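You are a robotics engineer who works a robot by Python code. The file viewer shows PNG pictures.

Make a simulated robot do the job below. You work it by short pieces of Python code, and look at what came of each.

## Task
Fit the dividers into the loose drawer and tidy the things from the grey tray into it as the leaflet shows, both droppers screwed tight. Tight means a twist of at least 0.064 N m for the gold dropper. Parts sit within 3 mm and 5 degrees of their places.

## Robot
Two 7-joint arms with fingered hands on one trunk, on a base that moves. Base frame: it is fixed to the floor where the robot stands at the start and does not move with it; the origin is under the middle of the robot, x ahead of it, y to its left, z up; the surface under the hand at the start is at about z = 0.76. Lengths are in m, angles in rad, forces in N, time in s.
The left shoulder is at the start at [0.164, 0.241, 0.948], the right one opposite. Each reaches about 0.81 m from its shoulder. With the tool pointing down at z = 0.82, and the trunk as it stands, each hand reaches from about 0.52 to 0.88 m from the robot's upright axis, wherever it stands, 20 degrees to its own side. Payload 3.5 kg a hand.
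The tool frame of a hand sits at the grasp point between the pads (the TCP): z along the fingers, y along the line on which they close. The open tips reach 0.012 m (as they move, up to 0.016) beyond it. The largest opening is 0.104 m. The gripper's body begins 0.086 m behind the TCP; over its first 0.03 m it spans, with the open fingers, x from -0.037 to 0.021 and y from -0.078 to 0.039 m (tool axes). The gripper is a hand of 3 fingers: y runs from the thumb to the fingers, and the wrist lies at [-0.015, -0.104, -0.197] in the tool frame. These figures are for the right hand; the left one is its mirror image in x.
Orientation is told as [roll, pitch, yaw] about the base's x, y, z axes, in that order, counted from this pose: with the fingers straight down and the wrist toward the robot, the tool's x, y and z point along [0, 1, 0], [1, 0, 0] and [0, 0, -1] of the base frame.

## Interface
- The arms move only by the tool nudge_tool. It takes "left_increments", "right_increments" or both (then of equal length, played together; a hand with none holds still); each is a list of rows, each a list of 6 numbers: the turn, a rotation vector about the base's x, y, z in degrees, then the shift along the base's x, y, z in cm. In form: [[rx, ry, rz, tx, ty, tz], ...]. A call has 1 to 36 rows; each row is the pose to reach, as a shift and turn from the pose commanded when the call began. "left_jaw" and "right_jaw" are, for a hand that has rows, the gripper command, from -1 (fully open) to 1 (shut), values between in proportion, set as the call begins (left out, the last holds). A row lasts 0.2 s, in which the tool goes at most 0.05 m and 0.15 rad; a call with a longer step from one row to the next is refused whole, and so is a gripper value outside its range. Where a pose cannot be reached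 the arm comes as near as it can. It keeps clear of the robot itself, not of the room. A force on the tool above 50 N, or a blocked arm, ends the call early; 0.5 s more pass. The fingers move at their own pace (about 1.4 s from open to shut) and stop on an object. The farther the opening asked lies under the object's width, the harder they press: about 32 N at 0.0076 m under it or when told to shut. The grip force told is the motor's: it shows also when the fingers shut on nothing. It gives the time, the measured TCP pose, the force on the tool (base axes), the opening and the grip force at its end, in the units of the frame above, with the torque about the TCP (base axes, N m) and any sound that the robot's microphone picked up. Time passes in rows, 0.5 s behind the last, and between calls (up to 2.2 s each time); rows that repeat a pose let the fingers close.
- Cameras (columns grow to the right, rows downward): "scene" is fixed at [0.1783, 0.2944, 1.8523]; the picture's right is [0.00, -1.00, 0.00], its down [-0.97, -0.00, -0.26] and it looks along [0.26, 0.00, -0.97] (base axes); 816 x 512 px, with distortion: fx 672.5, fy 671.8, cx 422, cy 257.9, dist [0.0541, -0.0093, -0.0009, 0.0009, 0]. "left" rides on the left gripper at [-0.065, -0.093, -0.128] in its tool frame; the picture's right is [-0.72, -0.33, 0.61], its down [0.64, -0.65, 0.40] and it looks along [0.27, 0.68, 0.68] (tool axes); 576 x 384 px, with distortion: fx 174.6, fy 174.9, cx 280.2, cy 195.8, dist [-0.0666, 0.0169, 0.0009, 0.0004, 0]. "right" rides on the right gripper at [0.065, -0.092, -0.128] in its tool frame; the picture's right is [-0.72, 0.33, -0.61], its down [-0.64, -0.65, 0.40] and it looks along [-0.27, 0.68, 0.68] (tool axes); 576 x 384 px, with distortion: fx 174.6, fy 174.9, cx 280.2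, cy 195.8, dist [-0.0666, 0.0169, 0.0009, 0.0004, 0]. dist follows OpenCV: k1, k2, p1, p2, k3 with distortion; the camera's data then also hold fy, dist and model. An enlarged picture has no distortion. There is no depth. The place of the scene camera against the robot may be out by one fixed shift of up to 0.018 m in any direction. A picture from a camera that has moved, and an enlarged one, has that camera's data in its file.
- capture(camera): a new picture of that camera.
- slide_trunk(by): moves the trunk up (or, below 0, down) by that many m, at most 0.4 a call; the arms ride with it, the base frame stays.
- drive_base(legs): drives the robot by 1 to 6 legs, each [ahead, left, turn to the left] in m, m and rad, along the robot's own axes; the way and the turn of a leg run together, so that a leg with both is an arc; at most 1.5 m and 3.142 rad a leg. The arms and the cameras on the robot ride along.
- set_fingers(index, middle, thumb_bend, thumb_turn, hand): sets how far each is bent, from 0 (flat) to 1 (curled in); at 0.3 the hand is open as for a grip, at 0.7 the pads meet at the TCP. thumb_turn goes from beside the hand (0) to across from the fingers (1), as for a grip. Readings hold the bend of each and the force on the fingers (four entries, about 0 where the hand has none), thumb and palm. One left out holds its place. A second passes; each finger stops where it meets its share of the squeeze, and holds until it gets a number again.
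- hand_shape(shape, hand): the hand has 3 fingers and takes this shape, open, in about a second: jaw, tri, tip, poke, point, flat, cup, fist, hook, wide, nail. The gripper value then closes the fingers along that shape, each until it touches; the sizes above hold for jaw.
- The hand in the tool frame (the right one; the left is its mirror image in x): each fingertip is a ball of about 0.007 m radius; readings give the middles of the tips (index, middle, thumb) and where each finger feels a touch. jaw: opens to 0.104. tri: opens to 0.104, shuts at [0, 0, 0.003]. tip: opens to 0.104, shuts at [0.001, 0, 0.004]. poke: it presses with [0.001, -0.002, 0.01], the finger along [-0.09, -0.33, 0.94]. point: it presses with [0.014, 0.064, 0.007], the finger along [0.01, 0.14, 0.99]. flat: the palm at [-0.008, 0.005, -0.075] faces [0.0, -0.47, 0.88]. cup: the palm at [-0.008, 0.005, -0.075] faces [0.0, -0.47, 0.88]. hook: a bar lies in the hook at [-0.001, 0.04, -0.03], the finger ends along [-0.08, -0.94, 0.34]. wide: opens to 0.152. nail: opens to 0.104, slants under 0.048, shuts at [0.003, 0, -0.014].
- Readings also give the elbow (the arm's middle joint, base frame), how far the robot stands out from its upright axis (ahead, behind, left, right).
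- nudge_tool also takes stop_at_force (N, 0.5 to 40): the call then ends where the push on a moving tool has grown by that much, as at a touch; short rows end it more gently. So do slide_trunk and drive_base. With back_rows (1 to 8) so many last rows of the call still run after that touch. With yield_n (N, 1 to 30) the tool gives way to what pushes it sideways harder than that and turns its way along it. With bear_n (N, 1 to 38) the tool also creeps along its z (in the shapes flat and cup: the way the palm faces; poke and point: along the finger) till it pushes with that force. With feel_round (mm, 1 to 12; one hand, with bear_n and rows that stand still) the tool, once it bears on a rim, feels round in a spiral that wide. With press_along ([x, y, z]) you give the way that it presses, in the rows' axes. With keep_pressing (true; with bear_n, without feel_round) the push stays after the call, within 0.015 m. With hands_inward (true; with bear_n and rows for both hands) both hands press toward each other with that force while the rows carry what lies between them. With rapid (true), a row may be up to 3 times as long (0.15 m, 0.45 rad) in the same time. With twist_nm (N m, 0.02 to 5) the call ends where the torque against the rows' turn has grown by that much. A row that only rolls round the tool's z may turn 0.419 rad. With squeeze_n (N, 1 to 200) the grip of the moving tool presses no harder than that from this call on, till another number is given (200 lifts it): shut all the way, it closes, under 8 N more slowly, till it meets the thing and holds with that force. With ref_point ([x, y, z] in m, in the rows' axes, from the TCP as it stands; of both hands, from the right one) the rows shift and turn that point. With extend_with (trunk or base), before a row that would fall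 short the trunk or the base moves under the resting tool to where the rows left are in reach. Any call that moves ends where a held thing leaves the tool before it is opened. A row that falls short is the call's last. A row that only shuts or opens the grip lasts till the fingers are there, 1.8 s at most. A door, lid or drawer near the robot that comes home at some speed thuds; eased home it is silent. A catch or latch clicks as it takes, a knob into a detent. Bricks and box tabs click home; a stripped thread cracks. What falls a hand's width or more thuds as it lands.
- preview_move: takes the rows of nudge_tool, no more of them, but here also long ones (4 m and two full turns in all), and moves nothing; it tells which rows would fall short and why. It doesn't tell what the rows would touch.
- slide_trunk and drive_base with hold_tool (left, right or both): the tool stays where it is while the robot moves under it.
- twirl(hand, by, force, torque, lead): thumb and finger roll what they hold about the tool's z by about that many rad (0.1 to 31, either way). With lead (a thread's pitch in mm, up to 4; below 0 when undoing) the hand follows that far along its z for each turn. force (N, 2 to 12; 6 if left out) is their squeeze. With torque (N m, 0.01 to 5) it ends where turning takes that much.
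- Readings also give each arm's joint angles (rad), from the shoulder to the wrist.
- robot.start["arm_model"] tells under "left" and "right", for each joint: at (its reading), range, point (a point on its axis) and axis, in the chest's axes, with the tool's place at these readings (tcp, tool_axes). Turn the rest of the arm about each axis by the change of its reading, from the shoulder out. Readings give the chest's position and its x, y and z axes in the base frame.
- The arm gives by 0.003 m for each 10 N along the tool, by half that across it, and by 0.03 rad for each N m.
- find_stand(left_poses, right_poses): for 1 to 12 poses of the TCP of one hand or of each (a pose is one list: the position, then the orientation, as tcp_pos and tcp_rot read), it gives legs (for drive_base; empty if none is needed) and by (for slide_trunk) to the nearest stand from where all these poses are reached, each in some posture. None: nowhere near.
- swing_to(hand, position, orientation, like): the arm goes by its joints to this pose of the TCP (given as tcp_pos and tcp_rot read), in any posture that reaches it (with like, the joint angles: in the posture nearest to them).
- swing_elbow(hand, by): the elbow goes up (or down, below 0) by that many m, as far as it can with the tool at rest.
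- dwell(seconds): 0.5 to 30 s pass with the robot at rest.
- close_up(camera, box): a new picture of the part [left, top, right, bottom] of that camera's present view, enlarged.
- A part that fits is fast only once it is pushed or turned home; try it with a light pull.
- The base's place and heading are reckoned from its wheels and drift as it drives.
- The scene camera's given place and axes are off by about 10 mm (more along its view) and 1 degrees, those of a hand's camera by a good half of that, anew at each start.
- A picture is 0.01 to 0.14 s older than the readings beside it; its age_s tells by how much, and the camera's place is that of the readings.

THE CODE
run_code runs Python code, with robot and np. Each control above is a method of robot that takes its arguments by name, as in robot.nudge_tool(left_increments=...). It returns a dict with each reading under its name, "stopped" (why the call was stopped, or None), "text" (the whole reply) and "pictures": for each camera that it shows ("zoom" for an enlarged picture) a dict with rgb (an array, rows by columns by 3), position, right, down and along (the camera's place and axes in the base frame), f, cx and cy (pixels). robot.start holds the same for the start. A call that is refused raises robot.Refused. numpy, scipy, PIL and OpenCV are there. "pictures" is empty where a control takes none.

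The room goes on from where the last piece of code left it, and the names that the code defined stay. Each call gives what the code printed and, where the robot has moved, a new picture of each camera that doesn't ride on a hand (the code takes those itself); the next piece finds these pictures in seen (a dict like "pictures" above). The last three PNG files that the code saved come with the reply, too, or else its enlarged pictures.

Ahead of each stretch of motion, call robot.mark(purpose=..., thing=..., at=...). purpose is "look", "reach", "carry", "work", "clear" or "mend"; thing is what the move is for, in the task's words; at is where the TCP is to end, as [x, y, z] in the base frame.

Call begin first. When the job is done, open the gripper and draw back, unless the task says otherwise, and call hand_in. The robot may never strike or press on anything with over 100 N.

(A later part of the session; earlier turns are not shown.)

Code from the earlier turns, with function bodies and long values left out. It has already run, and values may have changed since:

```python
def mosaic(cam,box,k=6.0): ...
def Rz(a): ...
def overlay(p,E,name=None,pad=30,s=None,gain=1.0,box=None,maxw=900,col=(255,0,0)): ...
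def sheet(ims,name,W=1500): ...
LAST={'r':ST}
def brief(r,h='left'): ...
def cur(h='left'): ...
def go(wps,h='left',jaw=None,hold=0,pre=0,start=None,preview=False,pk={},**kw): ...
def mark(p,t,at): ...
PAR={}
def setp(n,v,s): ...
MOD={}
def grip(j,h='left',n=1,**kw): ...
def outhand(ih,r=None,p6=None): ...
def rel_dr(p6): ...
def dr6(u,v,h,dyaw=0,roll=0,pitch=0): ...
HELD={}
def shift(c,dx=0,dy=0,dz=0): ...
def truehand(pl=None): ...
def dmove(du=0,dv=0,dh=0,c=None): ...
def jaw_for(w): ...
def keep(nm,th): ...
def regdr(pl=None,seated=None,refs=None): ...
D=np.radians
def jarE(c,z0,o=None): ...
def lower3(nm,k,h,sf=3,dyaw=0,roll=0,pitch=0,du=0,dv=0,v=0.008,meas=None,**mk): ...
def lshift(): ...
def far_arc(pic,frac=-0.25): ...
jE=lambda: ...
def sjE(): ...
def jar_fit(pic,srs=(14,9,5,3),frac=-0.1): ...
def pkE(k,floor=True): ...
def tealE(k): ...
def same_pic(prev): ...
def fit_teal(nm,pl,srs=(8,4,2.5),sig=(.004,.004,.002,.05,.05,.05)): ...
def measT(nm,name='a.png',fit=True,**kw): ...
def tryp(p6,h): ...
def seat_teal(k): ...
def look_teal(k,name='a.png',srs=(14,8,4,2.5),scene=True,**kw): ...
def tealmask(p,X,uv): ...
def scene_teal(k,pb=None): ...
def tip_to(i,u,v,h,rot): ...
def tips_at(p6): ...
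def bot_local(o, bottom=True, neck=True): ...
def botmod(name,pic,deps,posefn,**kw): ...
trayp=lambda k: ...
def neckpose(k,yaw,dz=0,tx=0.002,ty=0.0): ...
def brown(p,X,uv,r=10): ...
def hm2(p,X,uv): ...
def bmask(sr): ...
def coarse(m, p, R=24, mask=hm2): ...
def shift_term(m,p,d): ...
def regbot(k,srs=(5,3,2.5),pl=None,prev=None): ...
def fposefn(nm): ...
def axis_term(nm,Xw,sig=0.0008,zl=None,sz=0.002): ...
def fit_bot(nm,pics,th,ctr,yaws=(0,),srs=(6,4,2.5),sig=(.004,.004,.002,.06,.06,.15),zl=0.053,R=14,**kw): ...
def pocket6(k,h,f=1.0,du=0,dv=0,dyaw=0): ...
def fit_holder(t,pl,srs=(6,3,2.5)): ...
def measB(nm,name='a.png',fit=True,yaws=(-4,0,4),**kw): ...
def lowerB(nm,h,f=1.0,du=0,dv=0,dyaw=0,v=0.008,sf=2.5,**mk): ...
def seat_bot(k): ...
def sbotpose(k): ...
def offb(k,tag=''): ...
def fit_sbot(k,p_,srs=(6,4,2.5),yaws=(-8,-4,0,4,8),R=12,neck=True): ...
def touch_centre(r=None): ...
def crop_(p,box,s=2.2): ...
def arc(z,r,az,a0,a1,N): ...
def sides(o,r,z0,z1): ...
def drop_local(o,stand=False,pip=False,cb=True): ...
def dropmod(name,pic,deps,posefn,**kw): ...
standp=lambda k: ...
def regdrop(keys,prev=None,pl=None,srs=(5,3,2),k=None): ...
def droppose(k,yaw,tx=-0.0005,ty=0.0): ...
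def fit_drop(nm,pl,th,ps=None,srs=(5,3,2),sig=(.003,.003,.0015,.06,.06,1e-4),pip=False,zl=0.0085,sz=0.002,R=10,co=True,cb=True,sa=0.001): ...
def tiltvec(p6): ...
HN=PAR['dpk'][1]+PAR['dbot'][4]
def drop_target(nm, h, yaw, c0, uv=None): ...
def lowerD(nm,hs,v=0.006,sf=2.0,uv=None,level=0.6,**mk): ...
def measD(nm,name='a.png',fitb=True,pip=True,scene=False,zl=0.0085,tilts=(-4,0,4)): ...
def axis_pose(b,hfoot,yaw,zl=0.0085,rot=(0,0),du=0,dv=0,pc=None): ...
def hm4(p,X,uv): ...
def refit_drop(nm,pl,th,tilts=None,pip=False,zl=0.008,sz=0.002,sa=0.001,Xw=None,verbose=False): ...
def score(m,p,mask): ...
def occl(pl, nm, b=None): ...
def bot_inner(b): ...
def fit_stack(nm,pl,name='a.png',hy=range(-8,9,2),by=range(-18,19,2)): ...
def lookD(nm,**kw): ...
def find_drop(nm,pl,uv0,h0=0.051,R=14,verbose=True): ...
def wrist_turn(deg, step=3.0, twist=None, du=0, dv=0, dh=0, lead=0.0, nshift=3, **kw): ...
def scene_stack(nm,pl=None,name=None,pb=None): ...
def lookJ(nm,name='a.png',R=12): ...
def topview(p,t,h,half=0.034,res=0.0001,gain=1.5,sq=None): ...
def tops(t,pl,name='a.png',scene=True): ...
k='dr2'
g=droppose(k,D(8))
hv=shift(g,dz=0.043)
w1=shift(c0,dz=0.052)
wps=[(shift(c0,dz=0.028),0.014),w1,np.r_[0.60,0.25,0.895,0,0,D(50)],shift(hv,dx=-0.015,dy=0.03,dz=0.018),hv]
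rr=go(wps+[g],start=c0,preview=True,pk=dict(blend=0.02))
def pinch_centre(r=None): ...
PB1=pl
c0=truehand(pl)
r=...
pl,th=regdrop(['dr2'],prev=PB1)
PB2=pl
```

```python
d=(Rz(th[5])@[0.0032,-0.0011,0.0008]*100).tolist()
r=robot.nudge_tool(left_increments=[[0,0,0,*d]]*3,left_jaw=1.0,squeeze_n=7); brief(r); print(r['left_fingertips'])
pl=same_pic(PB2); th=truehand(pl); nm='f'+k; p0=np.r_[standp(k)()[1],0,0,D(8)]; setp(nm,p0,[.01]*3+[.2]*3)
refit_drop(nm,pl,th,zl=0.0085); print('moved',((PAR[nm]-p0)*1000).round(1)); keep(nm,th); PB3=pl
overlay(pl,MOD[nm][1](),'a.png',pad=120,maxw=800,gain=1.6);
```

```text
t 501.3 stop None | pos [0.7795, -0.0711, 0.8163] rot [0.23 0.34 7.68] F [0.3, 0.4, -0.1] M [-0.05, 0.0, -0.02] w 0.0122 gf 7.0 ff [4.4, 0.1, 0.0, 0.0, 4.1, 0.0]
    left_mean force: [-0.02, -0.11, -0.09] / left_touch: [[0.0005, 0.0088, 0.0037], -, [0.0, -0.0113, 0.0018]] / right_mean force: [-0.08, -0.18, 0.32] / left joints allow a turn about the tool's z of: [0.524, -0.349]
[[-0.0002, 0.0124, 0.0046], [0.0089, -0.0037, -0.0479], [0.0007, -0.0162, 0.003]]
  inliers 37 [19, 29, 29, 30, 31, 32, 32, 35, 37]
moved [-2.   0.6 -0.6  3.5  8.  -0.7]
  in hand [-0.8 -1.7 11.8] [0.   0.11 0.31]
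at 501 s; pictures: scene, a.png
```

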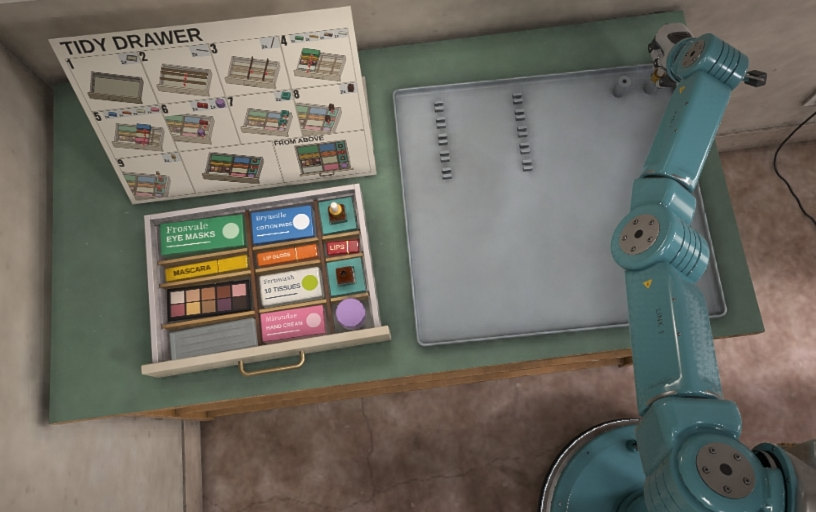

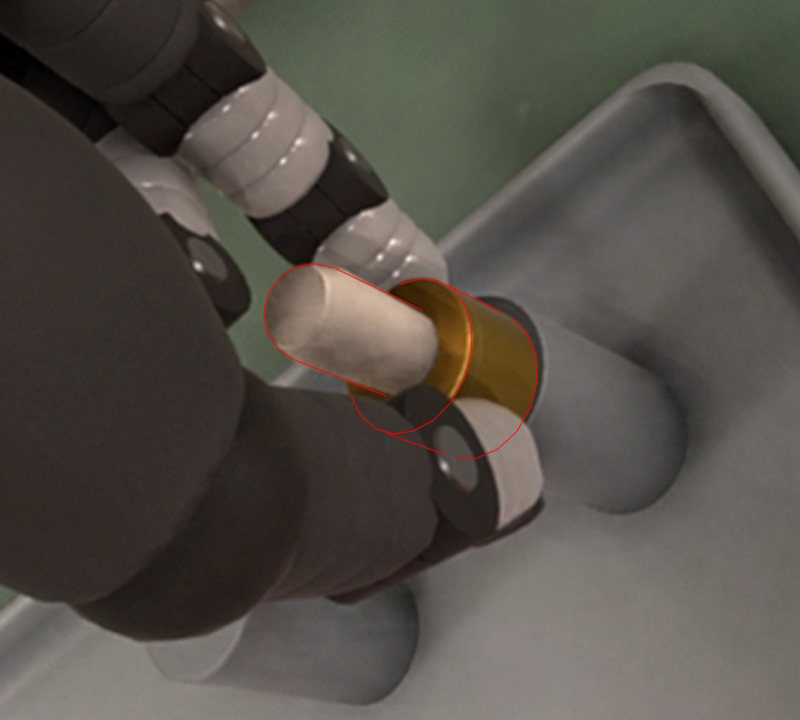

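```python
c0=truehand(PB3); mark('carry','gold dropper',dr6(*PAR['sbot2'][:2],0.066,D(45)))
r=go([shift(c0,dz=0.046)],start=c0,pk=dict(v=0.008,vend=0.004),stop_at_force=4); print(r['left_fingertips'])
if r['stopped'] is None and r['left_grip_width']>0.009:
    pl=same_pic(PB3); th=truehand(pl); PAR[nm][:]=outhand(HELD[nm],p6=th); refit_drop(nm,pl,th,pip=True); keep(nm,th); print(tiltvec(PAR[nm]))
    overlay(pl,MOD[nm][1](),'b.png',pad=100,maxw=700,gain=1.6)
    c0=truehand(pl); h6=axis_pose('bot2',HN+0.0335+0.007,D(55),zl=0.008)
    wps=[shift(c0,dx=-0.02,dy=0.015,dz=0.022),np.r_[0.54,0.24,h6[2]+0.018,0,0,D(40)],shift(h6,0,-0.012,0.014),h6]
    rr=go(wps+[shift(h6,dz=-0.05)],start=c0,preview=True,pk=dict(blend=0.04))
    if 'every row' in rr['text'] and np.abs(tiltvec(PAR[nm])).max()<6:
        r=go(wps,start=c0,pk=dict(blend=0.04)); th=measD(nm,zl=0.008)
```

```text
6 rows t 503.5 stop None | pos [0.7821, -0.0722, 0.8629] rot [0.17 0.29 7.73] F [-0.2, 0.6, 0.4] M [-0.01, -0.01, -0.01] w 0.0134 gf 6.7 ff [7.5, 0.0, 0.0, 0.0, 7.3, 0.0]
    left_touch: [[0.0007, 0.0086, 0.0036], -, [-0.0005, -0.0099, 0.0015]] / left joints allow a turn about the tool's z of: [0.698, -0.349]
    off target mm [ 3.5  0.1 -0.4] deg [-0.02 -0.06  0.08] q [1.354, 0.246, -0.616, 0.738, 0.321, -1.21, 0.588]
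[[-0.0002, 0.0124, 0.0046], [0.0081, -0.002, -0.0576], [0.0008, -0.0153, 0.0029]]
  inliers 63 [22, 23, 25, 27, 46, 58, 61, 62, 63]
  in hand [-0.7 -1.3 10.8] [0.39 1.31 0.31]
[ 1.73 -0.29]
21 rows: every row is in reach

19 rows t 507.8 stop None | pos [0.4253, 0.4476, 0.8807] rot [-0.17 -0.46 55.29] F [0.7, 0.1, 0.2] M [0.01, 0.01, 0.05] w 0.0115 gf 6.4 ff [7.3, 0.1, 0.0, 0.0, 7.1, 0.1]
    left_touch: [[0.0, 0.0087, 0.0026], -, [-0.0002, -0.0098, 0.003]] / left joints allow a turn about the tool's z of: [1.92, -1.396]
    off target mm [ 3.3  1.8 -1.9] deg [-0.17 -0.46  0.29] q [-0.3, 0.85, 1.049, 1.784, 0.569, -1.524, 0.63]
Tsgreen@a199 n50 0.03; Tsgloss@a199 n40 0.11; Tsblue@a199 n348 0.03; Tspink@a199 n268 0.03; Tslips@a199 n48 0.03; DR@a199 n757 1.18; sA@a199 n106 0.73; sB@a199 n59 0.98; sC@a199 n115 0.37; sS1@a199 n85 1.70; sS2@a199 n196 0.65
  true-read mm [ 1.3 -2.4  1.   1.9 -1.3  0. ]
  before [136.29 300.98  99.49] [0.71 0.46] tips [[-0.0002, 0.0124, 0.0046], [0.0008, -0.0153, 0.0029]]
  inliers 56 [26, 29, 29, 30, 31, 42, 51, 55, 56]
  in hand [-0.5 -1.2 10.9] [0.48 0.22 0.26]
sbot2@a199 n81 0.29
  bot2 left: from cell centre du 0.5 dv 0.3 (0.6 mm) 0.2 deg | from pocket du 0.6 dv -0.2, -0.5 deg
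  collar foot [136.3  300.71  99.43] tilt [ 0.17 -0.49] tube tip [136.35 300.41  65.93] neck [141.5 299.4] hand tilt [-0.36 -0.4 ]
at 508 s; pictures: scene, b.png, a.png
```

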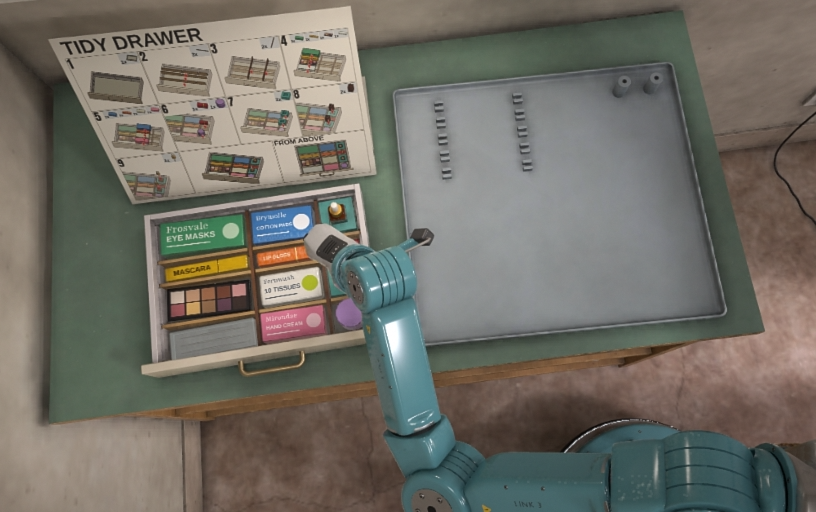

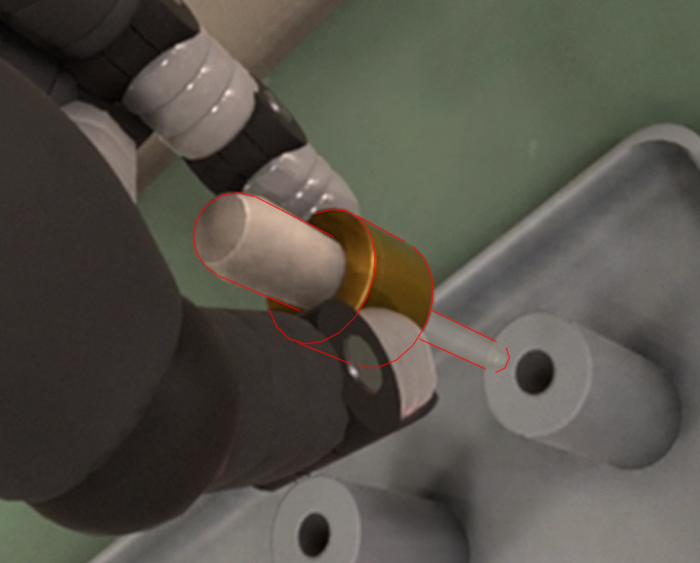

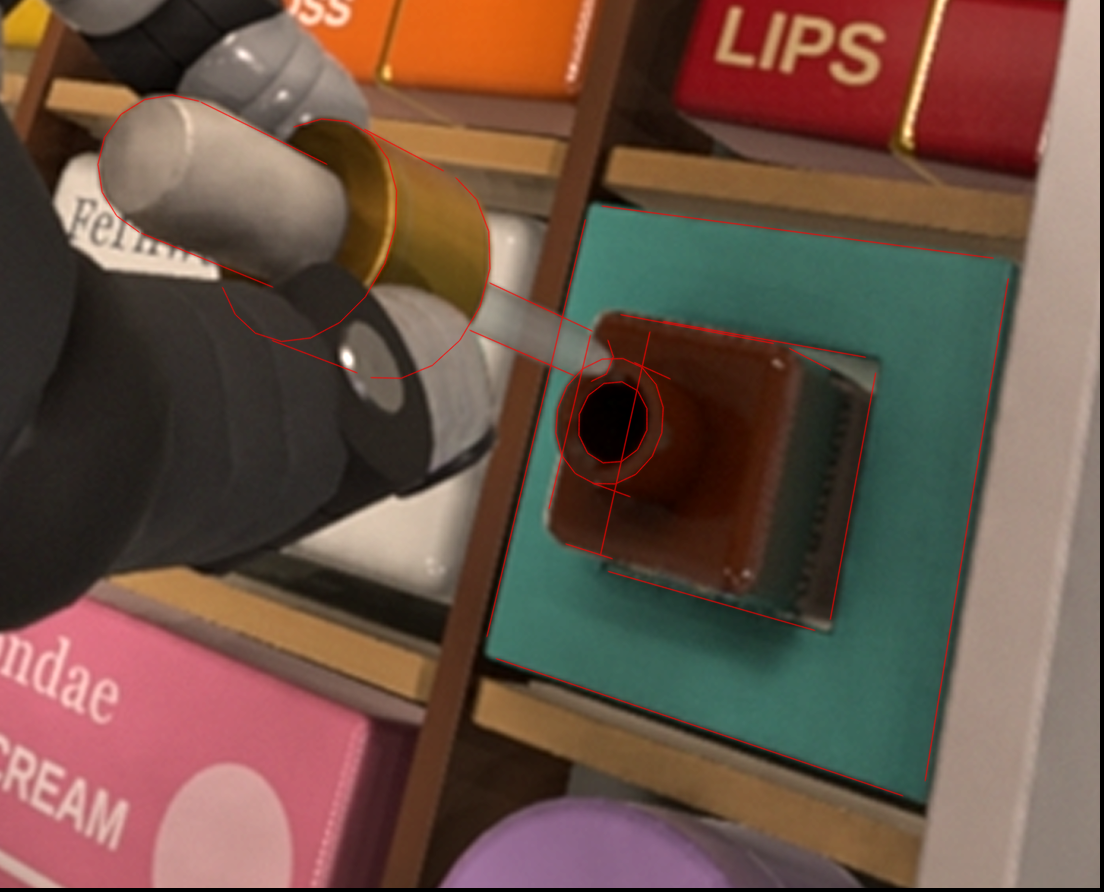

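```python
PAR['sbot2'][:2]=[0.1415,0.2992]
r=lowerD(nm,[HN+0.0335+0.0025],level=0.5,fitb=False,zl=0.008,du=0) if False else lowerD(nm,[HN+0.0335+0.0025],level=0.5,fitb=False,zl=0.008,uv=[0.1405,0.2994])
```

```text
2 rows t 508.5 stop None | pos [0.421, 0.4486, 0.8762] rot [-0.4   0.11 55.29] F [-0.1, 0.4, 0.5] M [0.0, 0.0, -0.02] w 0.0115 gf 7.3 ff [7.2, 0.1, 0.0, 0.0, 7.1, 0.0]
    left_touch: [[-0.0003, 0.009, 0.0037], -, [0.0001, -0.0101, 0.0017]] / left joints allow a turn about the tool's z of: [1.92, -1.571]
    off target mm [-1.2  2.8 -1.1] deg [-0.13  0.49 -0.  ] q [-0.305, 0.834, 1.059, 1.784, 0.574, -1.517, 0.62]
Tsgreen@a200 n62 0.02; Tsgloss@a200 n48 0.09; Tsblue@a200 n348 0.04; Tspink@a200 n238 0.03; Tslips@a200 n48 0.03; DR@a200 n763 1.09; sA@a200 n107 0.81; sB@a200 n61 0.96; sC@a200 n88 0.28; sS1@a200 n83 1.73; sS2@a200 n195 0.62
  true-read mm [ 1.  -2.7  1.1  2.5 -6.2  0.3]
  before [140.68 299.22  95.04] [ 0.17 -0.14] tips [[-0.0002, 0.0124, 0.0046], [0.0008, -0.0153, 0.0029]]
  inliers 59 [19, 24, 26, 29, 29, 42, 58, 59, 59]
  in hand [-0.5 -1.1 10.9] [0.48 0.27 0.26]
  collar foot [140.68 299.18  94.96] tilt [ 0.2 -0.1] tube tip [140.79 299.1   61.46] neck [141.5 299.2] hand tilt [-0.35 -0.05]
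hand err [-0.2  0.2  0.1  0.2  2.4  0.3]
at 509 s; pictures: scene, a.png
```

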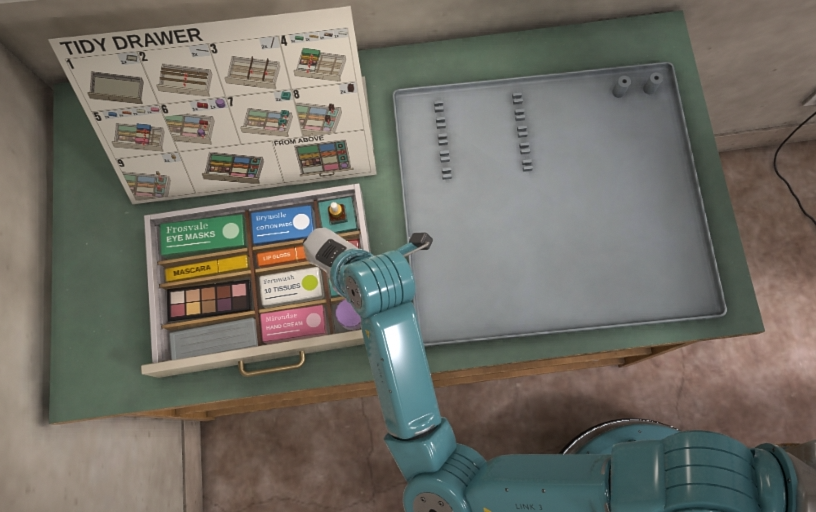

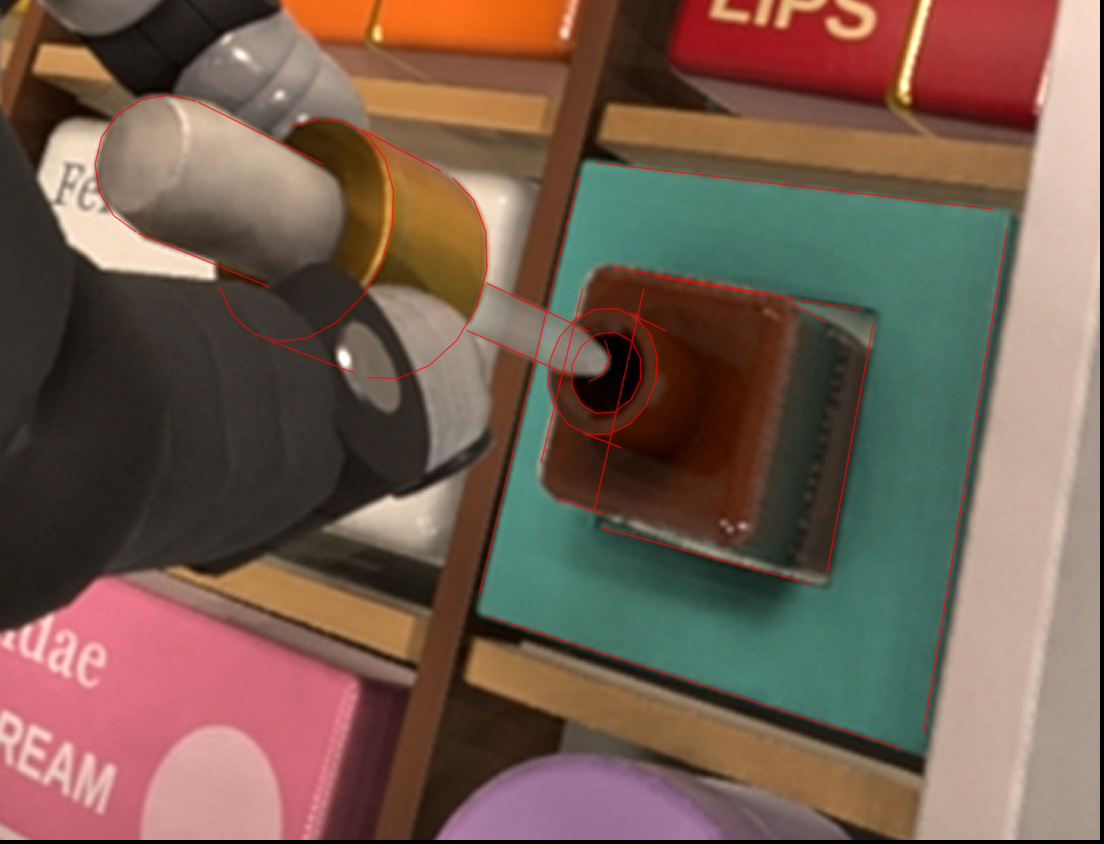

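```python
r=lowerD(nm,[HN+0.0335-0.004,HN+0.0015],level=0.0,fitb=False,pip=False,zl=0.008,v=0.008,uv=[0.1413,0.2993])
```

```text
5 rows t 510.4 stop None | pos [0.4182, 0.4499, 0.8411] rot [-0.4   0.   55.29] F [-0.3, -0.2, -0.3] M [0.01, -0.02, -0.01] w 0.0115 gf 6.8 ff [7.3, 0.0, 0.0, 0.1, 7.0, 0.0]
    left_touch: [[0.0, 0.0086, 0.0028], -, [0.0008, -0.0101, 0.0012]] / left joints allow a turn about the tool's z of: [1.92, -1.047]
    off target mm [-3.2  4.2 -1.7] deg [-0.14  0.24 -0.02] q [-0.302, 0.778, 1.005, 1.754, 0.534, -1.429, 0.618]
Tsgreen@a201 n54 0.01; Tstissue@a201 n16 0.08; Tsgloss@a201 n28 0.09; Tsblue@a201 n348 0.04; Tspink@a201 n232 0.03; Tslips@a201 n54 0.03; DR@a201 n721 1.45; sA@a201 n99 0.68; sB@a201 n47 1.05; sC@a201 n51 0.44; sS1@a201 n68 0.90; sS2@a201 n154 0.68
  true-read mm [ 1.5 -2.8  1.2  0.6 -2.4  0.6]
  before [142.77 297.65  59.89] [0.18 0.05] tips [[-0.0002, 0.0124, 0.0046], [0.0008, -0.0153, 0.0029]]
  inliers 41 [33, 39, 39, 39, 40, 40, 40, 41, 41]
  in hand [-0.6 -1.3 11.3] [-0.07  1.25  0.25]
  collar foot [142.8  297.81  59.51] tilt [0.27 1.17] tube tip [143.07 298.46  26.02] neck [141.5 299.2] hand tilt [-0.38  0.1 ]
hand err [-1.7  1.4 -0.6 -1.8  1.8  0.3]
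at 510 s; pictures: scene, a.png
```

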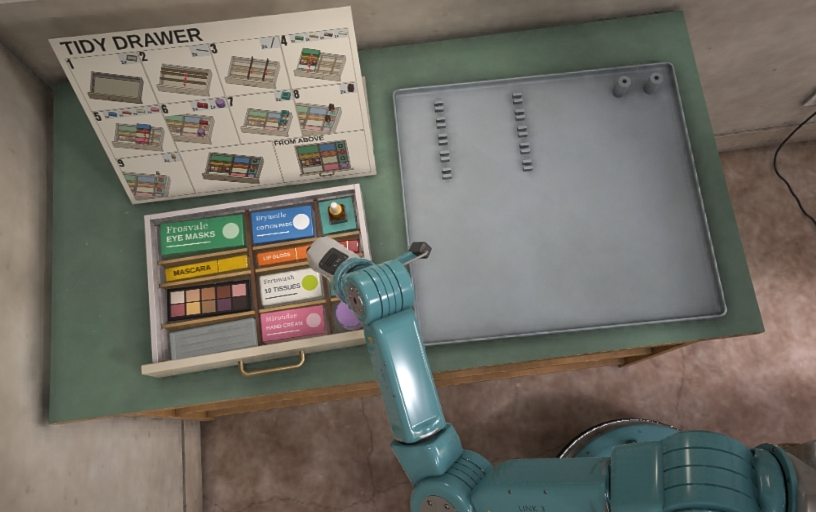

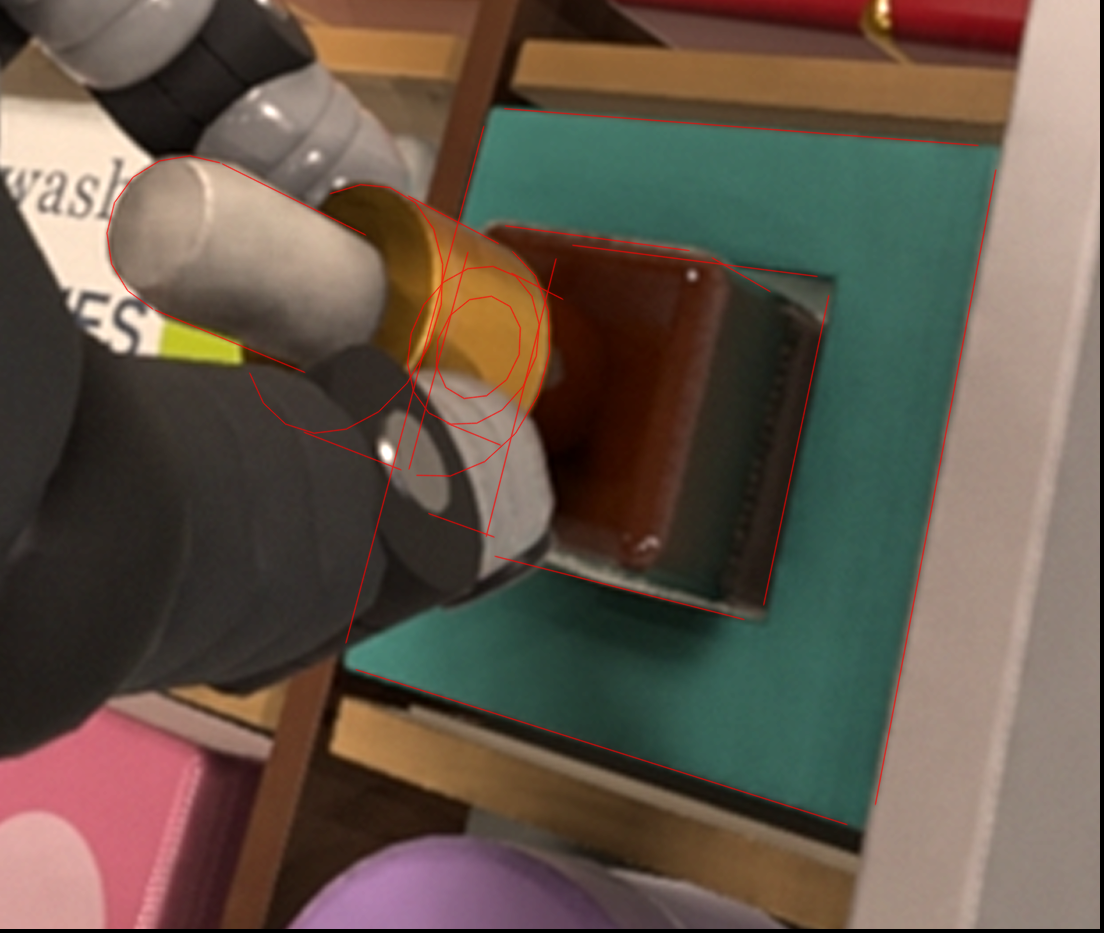

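```python
c0=truehand(); w1=dmove(-0.0015,0.0015,0.0004,c0); w2=dmove(-0.0015,0.0015,-0.0075,c0)
r=go([w1,w2],start=c0,pk=dict(v=0.0016,vend=0.001,blend=0.0004),stop_at_force=1.5); th=measD(nm,fitb=False,pip=False,zl=0.008)
```

```text
7 rows t 512.1 stop None | pos [0.4204, 0.4474, 0.8361] rot [-0.4   0.11 55.29] F [-0.4, -0.4, 0.0] M [0.01, -0.02, 0.01] w 0.0123 gf 7.0 ff [7.6, 0.1, 0.1, 0.0, 7.5, 0.0]
    left_touch: [[-0.0002, 0.009, 0.0034], -, [-0.0007, -0.0099, 0.0011]] / left joints allow a turn about the tool's z of: [1.92, -1.047]
    off target mm [-1.   1.5  1.3] deg [-0.04  0.25 -0.04] q [-0.297, 0.773, 0.988, 1.752, 0.524, -1.421, 0.625]
Tsgreen@a202 n44 0.00; Tstissue@a202 n16 0.04; Tsgloss@a202 n12 0.03; Tsblue@a202 n348 0.03; Tspink@a202 n230 0.02; Tslips@a202 n54 0.03; DR@a202 n685 1.31; sA@a202 n95 0.69; sB@a202 n44 1.10; sC@a202 n70 0.27; sS1@a202 n72 0.76; sS2@a202 n147 0.59
  true-read mm [ 1.1 -2.7  1.1  0.8 -3.8  0.5]
  before [141.48 300.47  54.5 ] [0.29 1.19] tips [[-0.0002, 0.0124, 0.0046], [-0.0013, -0.0151, 0.0035]]
  inliers 37 [28, 36, 36, 36, 36, 36, 36, 37, 37]
  in hand [-1.  -1.2 11.3] [-0.    2.05  0.15]
  collar foot [141.2  300.72  54.48] tilt [0.81 1.81] tube tip [141.85 301.68  21.  ] neck [141.5 299.2] hand tilt [-0.35  0.12]
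at 512 s; pictures: scene, a.png
```

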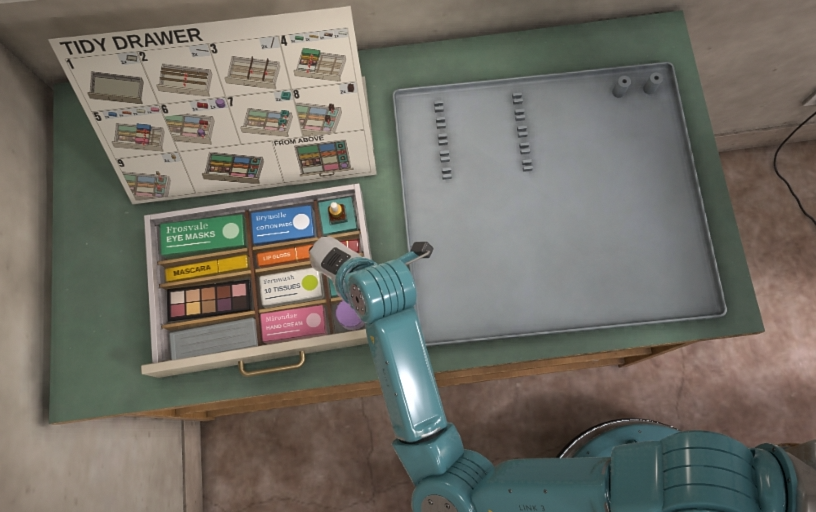

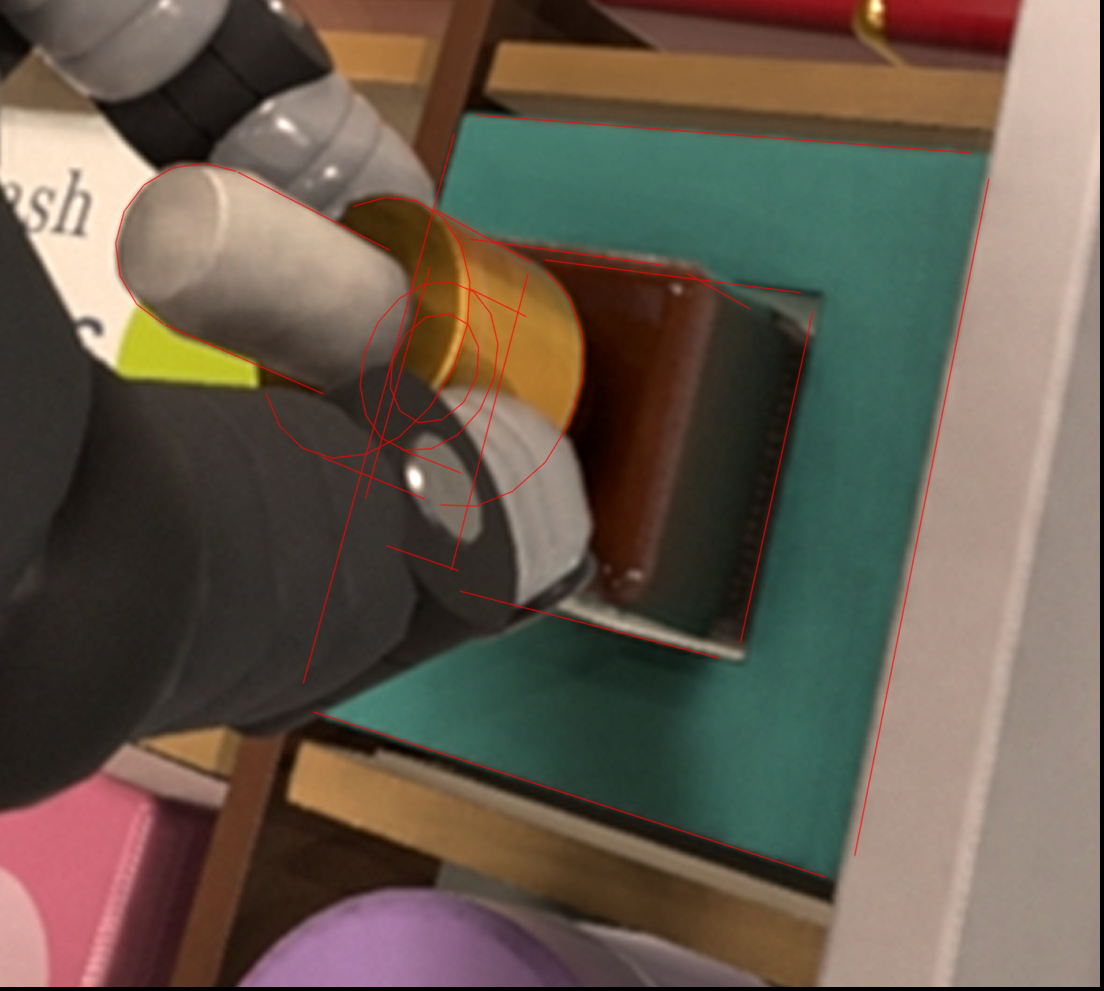

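```python
c0=truehand(); r=go([dmove(0.0,-0.0011,-0.0018,c0)],start=c0,pk=dict(v=0.001,vend=0.001),stop_at_force=1.5)
pl,th=regdr(); refit_drop(nm,pl,th); print(rel_dr(PAR[nm])[:3],tiltvec(PAR[nm]),tips_at(th)[::2])
if np.abs(tiltvec(PAR[nm])).max()<3.5:
    mark('work','gold dropper',cur())
    r=robot.twirl(hand='left',by=5.5,force=5,torque=0.035,lead=2.0); print(r['stopped']); brief(r)
    pl,th=regdr(); find_drop(nm,pl,[0.141,0.299],h0=0.0515,R=16); print(tips_at(th)[::2]); overlay(pl,MOD[nm][1](),'b.png',pad=130,maxw=800,gain=1.5); tops('teal2',pl,scene=False)
```

```text
3 rows t 512.9 stop None | pos [0.4204, 0.4492, 0.8351] rot [-0.4   0.11 55.29] F [0.7, -0.6, -1.2] M [0.02, -0.03, 0.01] w 0.0123 gf 7.1 ff [7.7, 0.1, 0.1, 0.1, 7.5, 0.0]
    left_touch: [[-0.0003, 0.0087, 0.0033], -, [-0.0011, -0.0103, 0.0013]] / left joints allow a turn about the tool's z of: [1.92, -1.047]
    off target mm [-0.9  3.4 -0.3] deg [-0.04  0.22 -0.03] q [-0.297, 0.771, 0.988, 1.747, 0.524, -1.415, 0.623]
Tsgreen@a203 n46 0.01; Tstissue@a203 n14 0.05; Tsgloss@a203 n14 0.02; Tsblue@a203 n348 0.04; Tspink@a203 n234 0.03; Tslips@a203 n54 0.03; DR@a203 n682 1.22; sA@a203 n99 0.75; sB@a203 n46 1.07; sC@a203 n70 0.28; sS1@a203 n72 0.64; sS2@a203 n149 0.66
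  true-read mm [ 0.9 -3.6  0.6  1.2 -4.2  0.1]
  inliers 38 [17, 35, 36, 36, 36, 36, 36, 37, 38]
[141.15 299.76  53.07] [0.58 1.28] [[132.2, 289.5, 59.7], [150.8, 309.8, 60.8]]
None
t 533.4 stop None | pos [0.4207, 0.4499, 0.8321] rot [-0.4   0.11 55.29] F [0.1, 0.4, -0.4] M [0.0, 0.01, 0.01] w 0.0201 gf 0.1 ff [0.0, 0.0, 0.0, 0.1, 0.0, 0.1]
    fingers rolled: 5.445 / strokes: 10
Tsgreen@a204 n38 0.00; Tstissue@a204 n8 0.03; Tsgloss@a204 n6 0.01; Tsblue@a204 n348 0.03; Tspink@a204 n200 0.03; Tslips@a204 n54 0.03; DR@a204 n678 1.21; sA@a204 n96 0.62; sB@a204 n42 1.33; sC@a204 n50 0.54; sS1@a204 n66 0.62; sS2@a204 n147 0.61
  true-read mm [ 0.8 -3.7  1.8  1.6 -4.5  0.6]
  inliers 48 foot [140.72 299.59  49.89] tilt [ 0.04 -1.33] sd [ 0.1  0.6  0.8 13.4  5.2  0.1]
[[127.5, 284.7, 58.5], [152.6, 311.2, 59.4]]
at 533 s; pictures: scene, b.png, a.png
```

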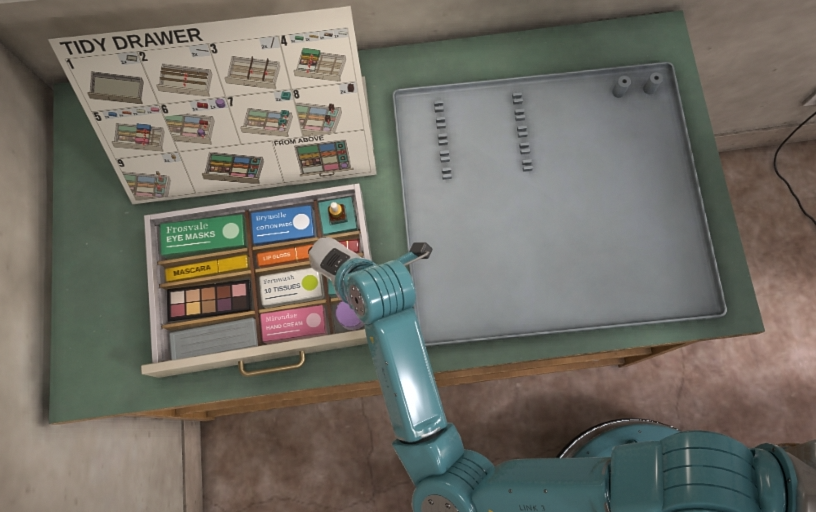

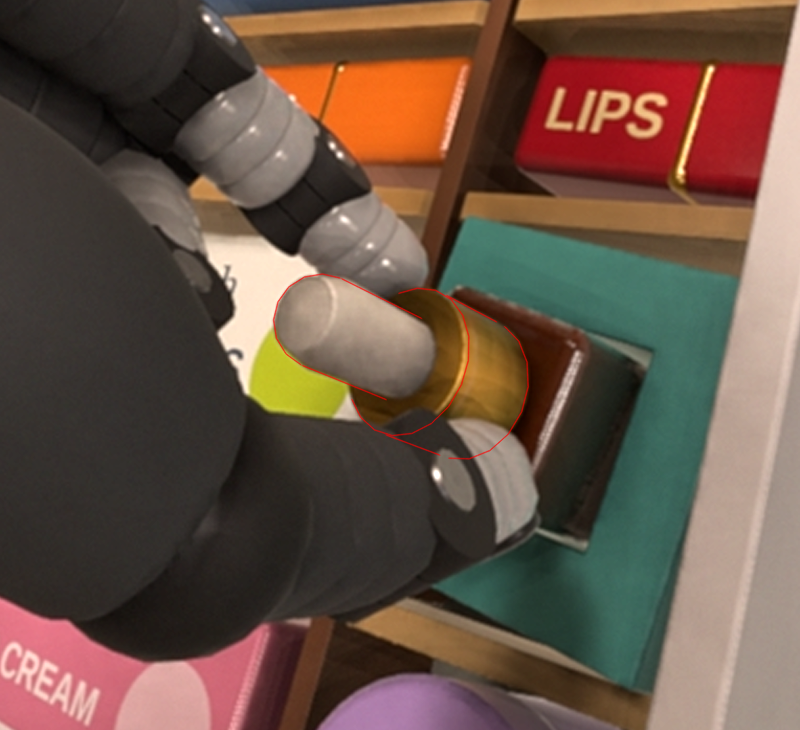

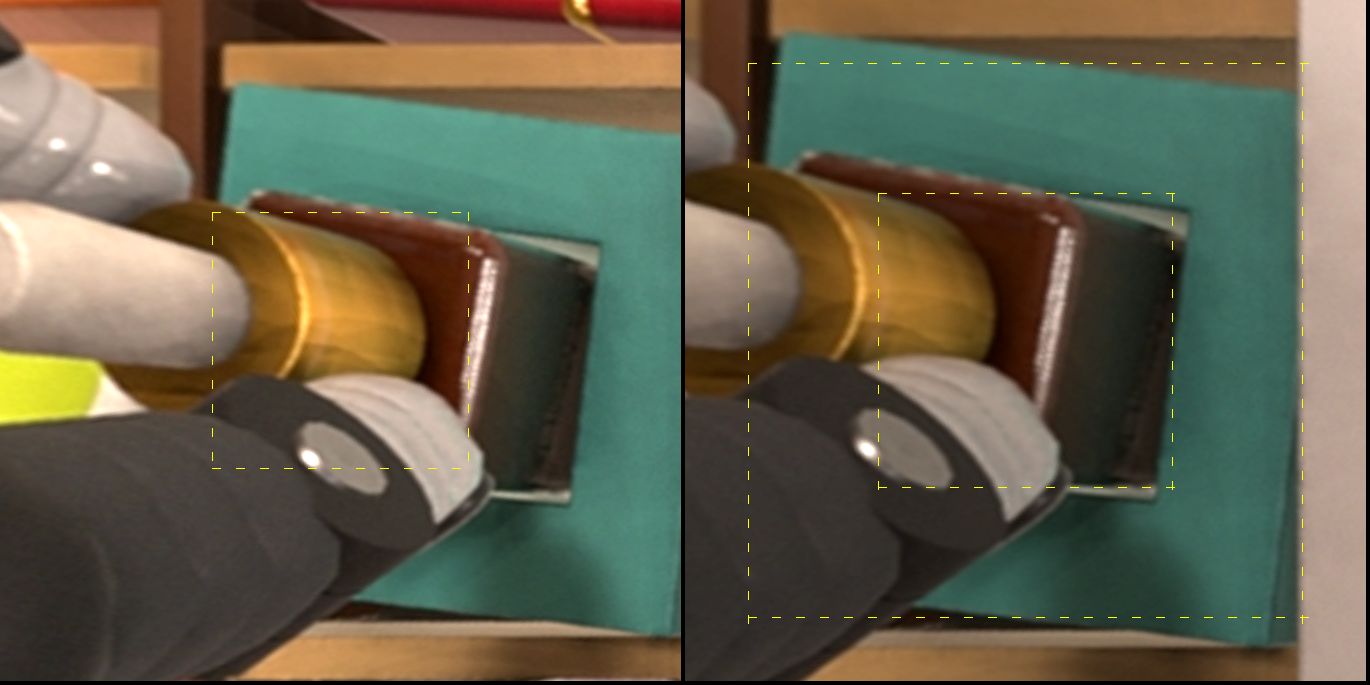

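```python
import inspect
mark('work','gold dropper',cur())
r=robot.twirl(hand='left',by=4.6,force=5,torque=0.035,lead=1.5); brief(r); print(r['text'].split('\n')[0:2], r.get('fingers rolled'), r.get('strokes'), r['stopped'])
pl,th=regdr(); print(tips_at(th))
find_drop(nm,pl,[0.141,0.2995],h0=0.0495,R=8)
tops('teal2',pl,'a.png')
show_=overlay(pl,MOD[nm][1](),'b.png',pad=50,maxw=900,gain=1.5)
```

```text
t 540.4 stop the twist at the wrist rose to the torque asked for | pos [0.4204, 0.4493, 0.8324] rot [-0.4   0.11 55.29] F [1.0, 1.0, 0.4] M [-0.01, -0.03, -0.02] w 0.0197 gf 0.0 ff [0.1, 0.0, 0.0, 0.0, 0.0, 0.0]
    left_mean force: [-0.01, -0.04, 0.02] / right_mean force: [-0.17, 0.01, 0.1] / fingers rolled: 1.257 / strokes: 2
['t: 540.4', 'left_tcp_pos: [0.4204, 0.4493, 0.8324]'] 1.257 2 the twist at the wrist rose to the torque asked for
Tsgreen@a205 n28 0.01; Tstissue@a205 n12 0.06; Tsblue@a205 n336 0.04; Tspink@a205 n188 0.03; Tslips@a205 n54 0.04; DR@a205 n674 1.21; sA@a205 n98 0.66; sB@a205 n43 1.07; sC@a205 n55 0.63; sS1@a205 n64 0.55; sS2@a205 n142 0.62
  true-read mm [ 1.  -3.1  0.8  1.4 -4.3  0.8]
[[124.1, 291.1, 57.3], [149.4, 293.7, 112.2], [158.4, 305.1, 58.8]]
  inliers 58 foot [139.89 297.36  49.4 ] tilt [-1.32 -1.48] sd [ 0.1  0.4  0.6 10.3  4.8  0.1]
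at 540 s; pictures: scene, a.png, b.png
```

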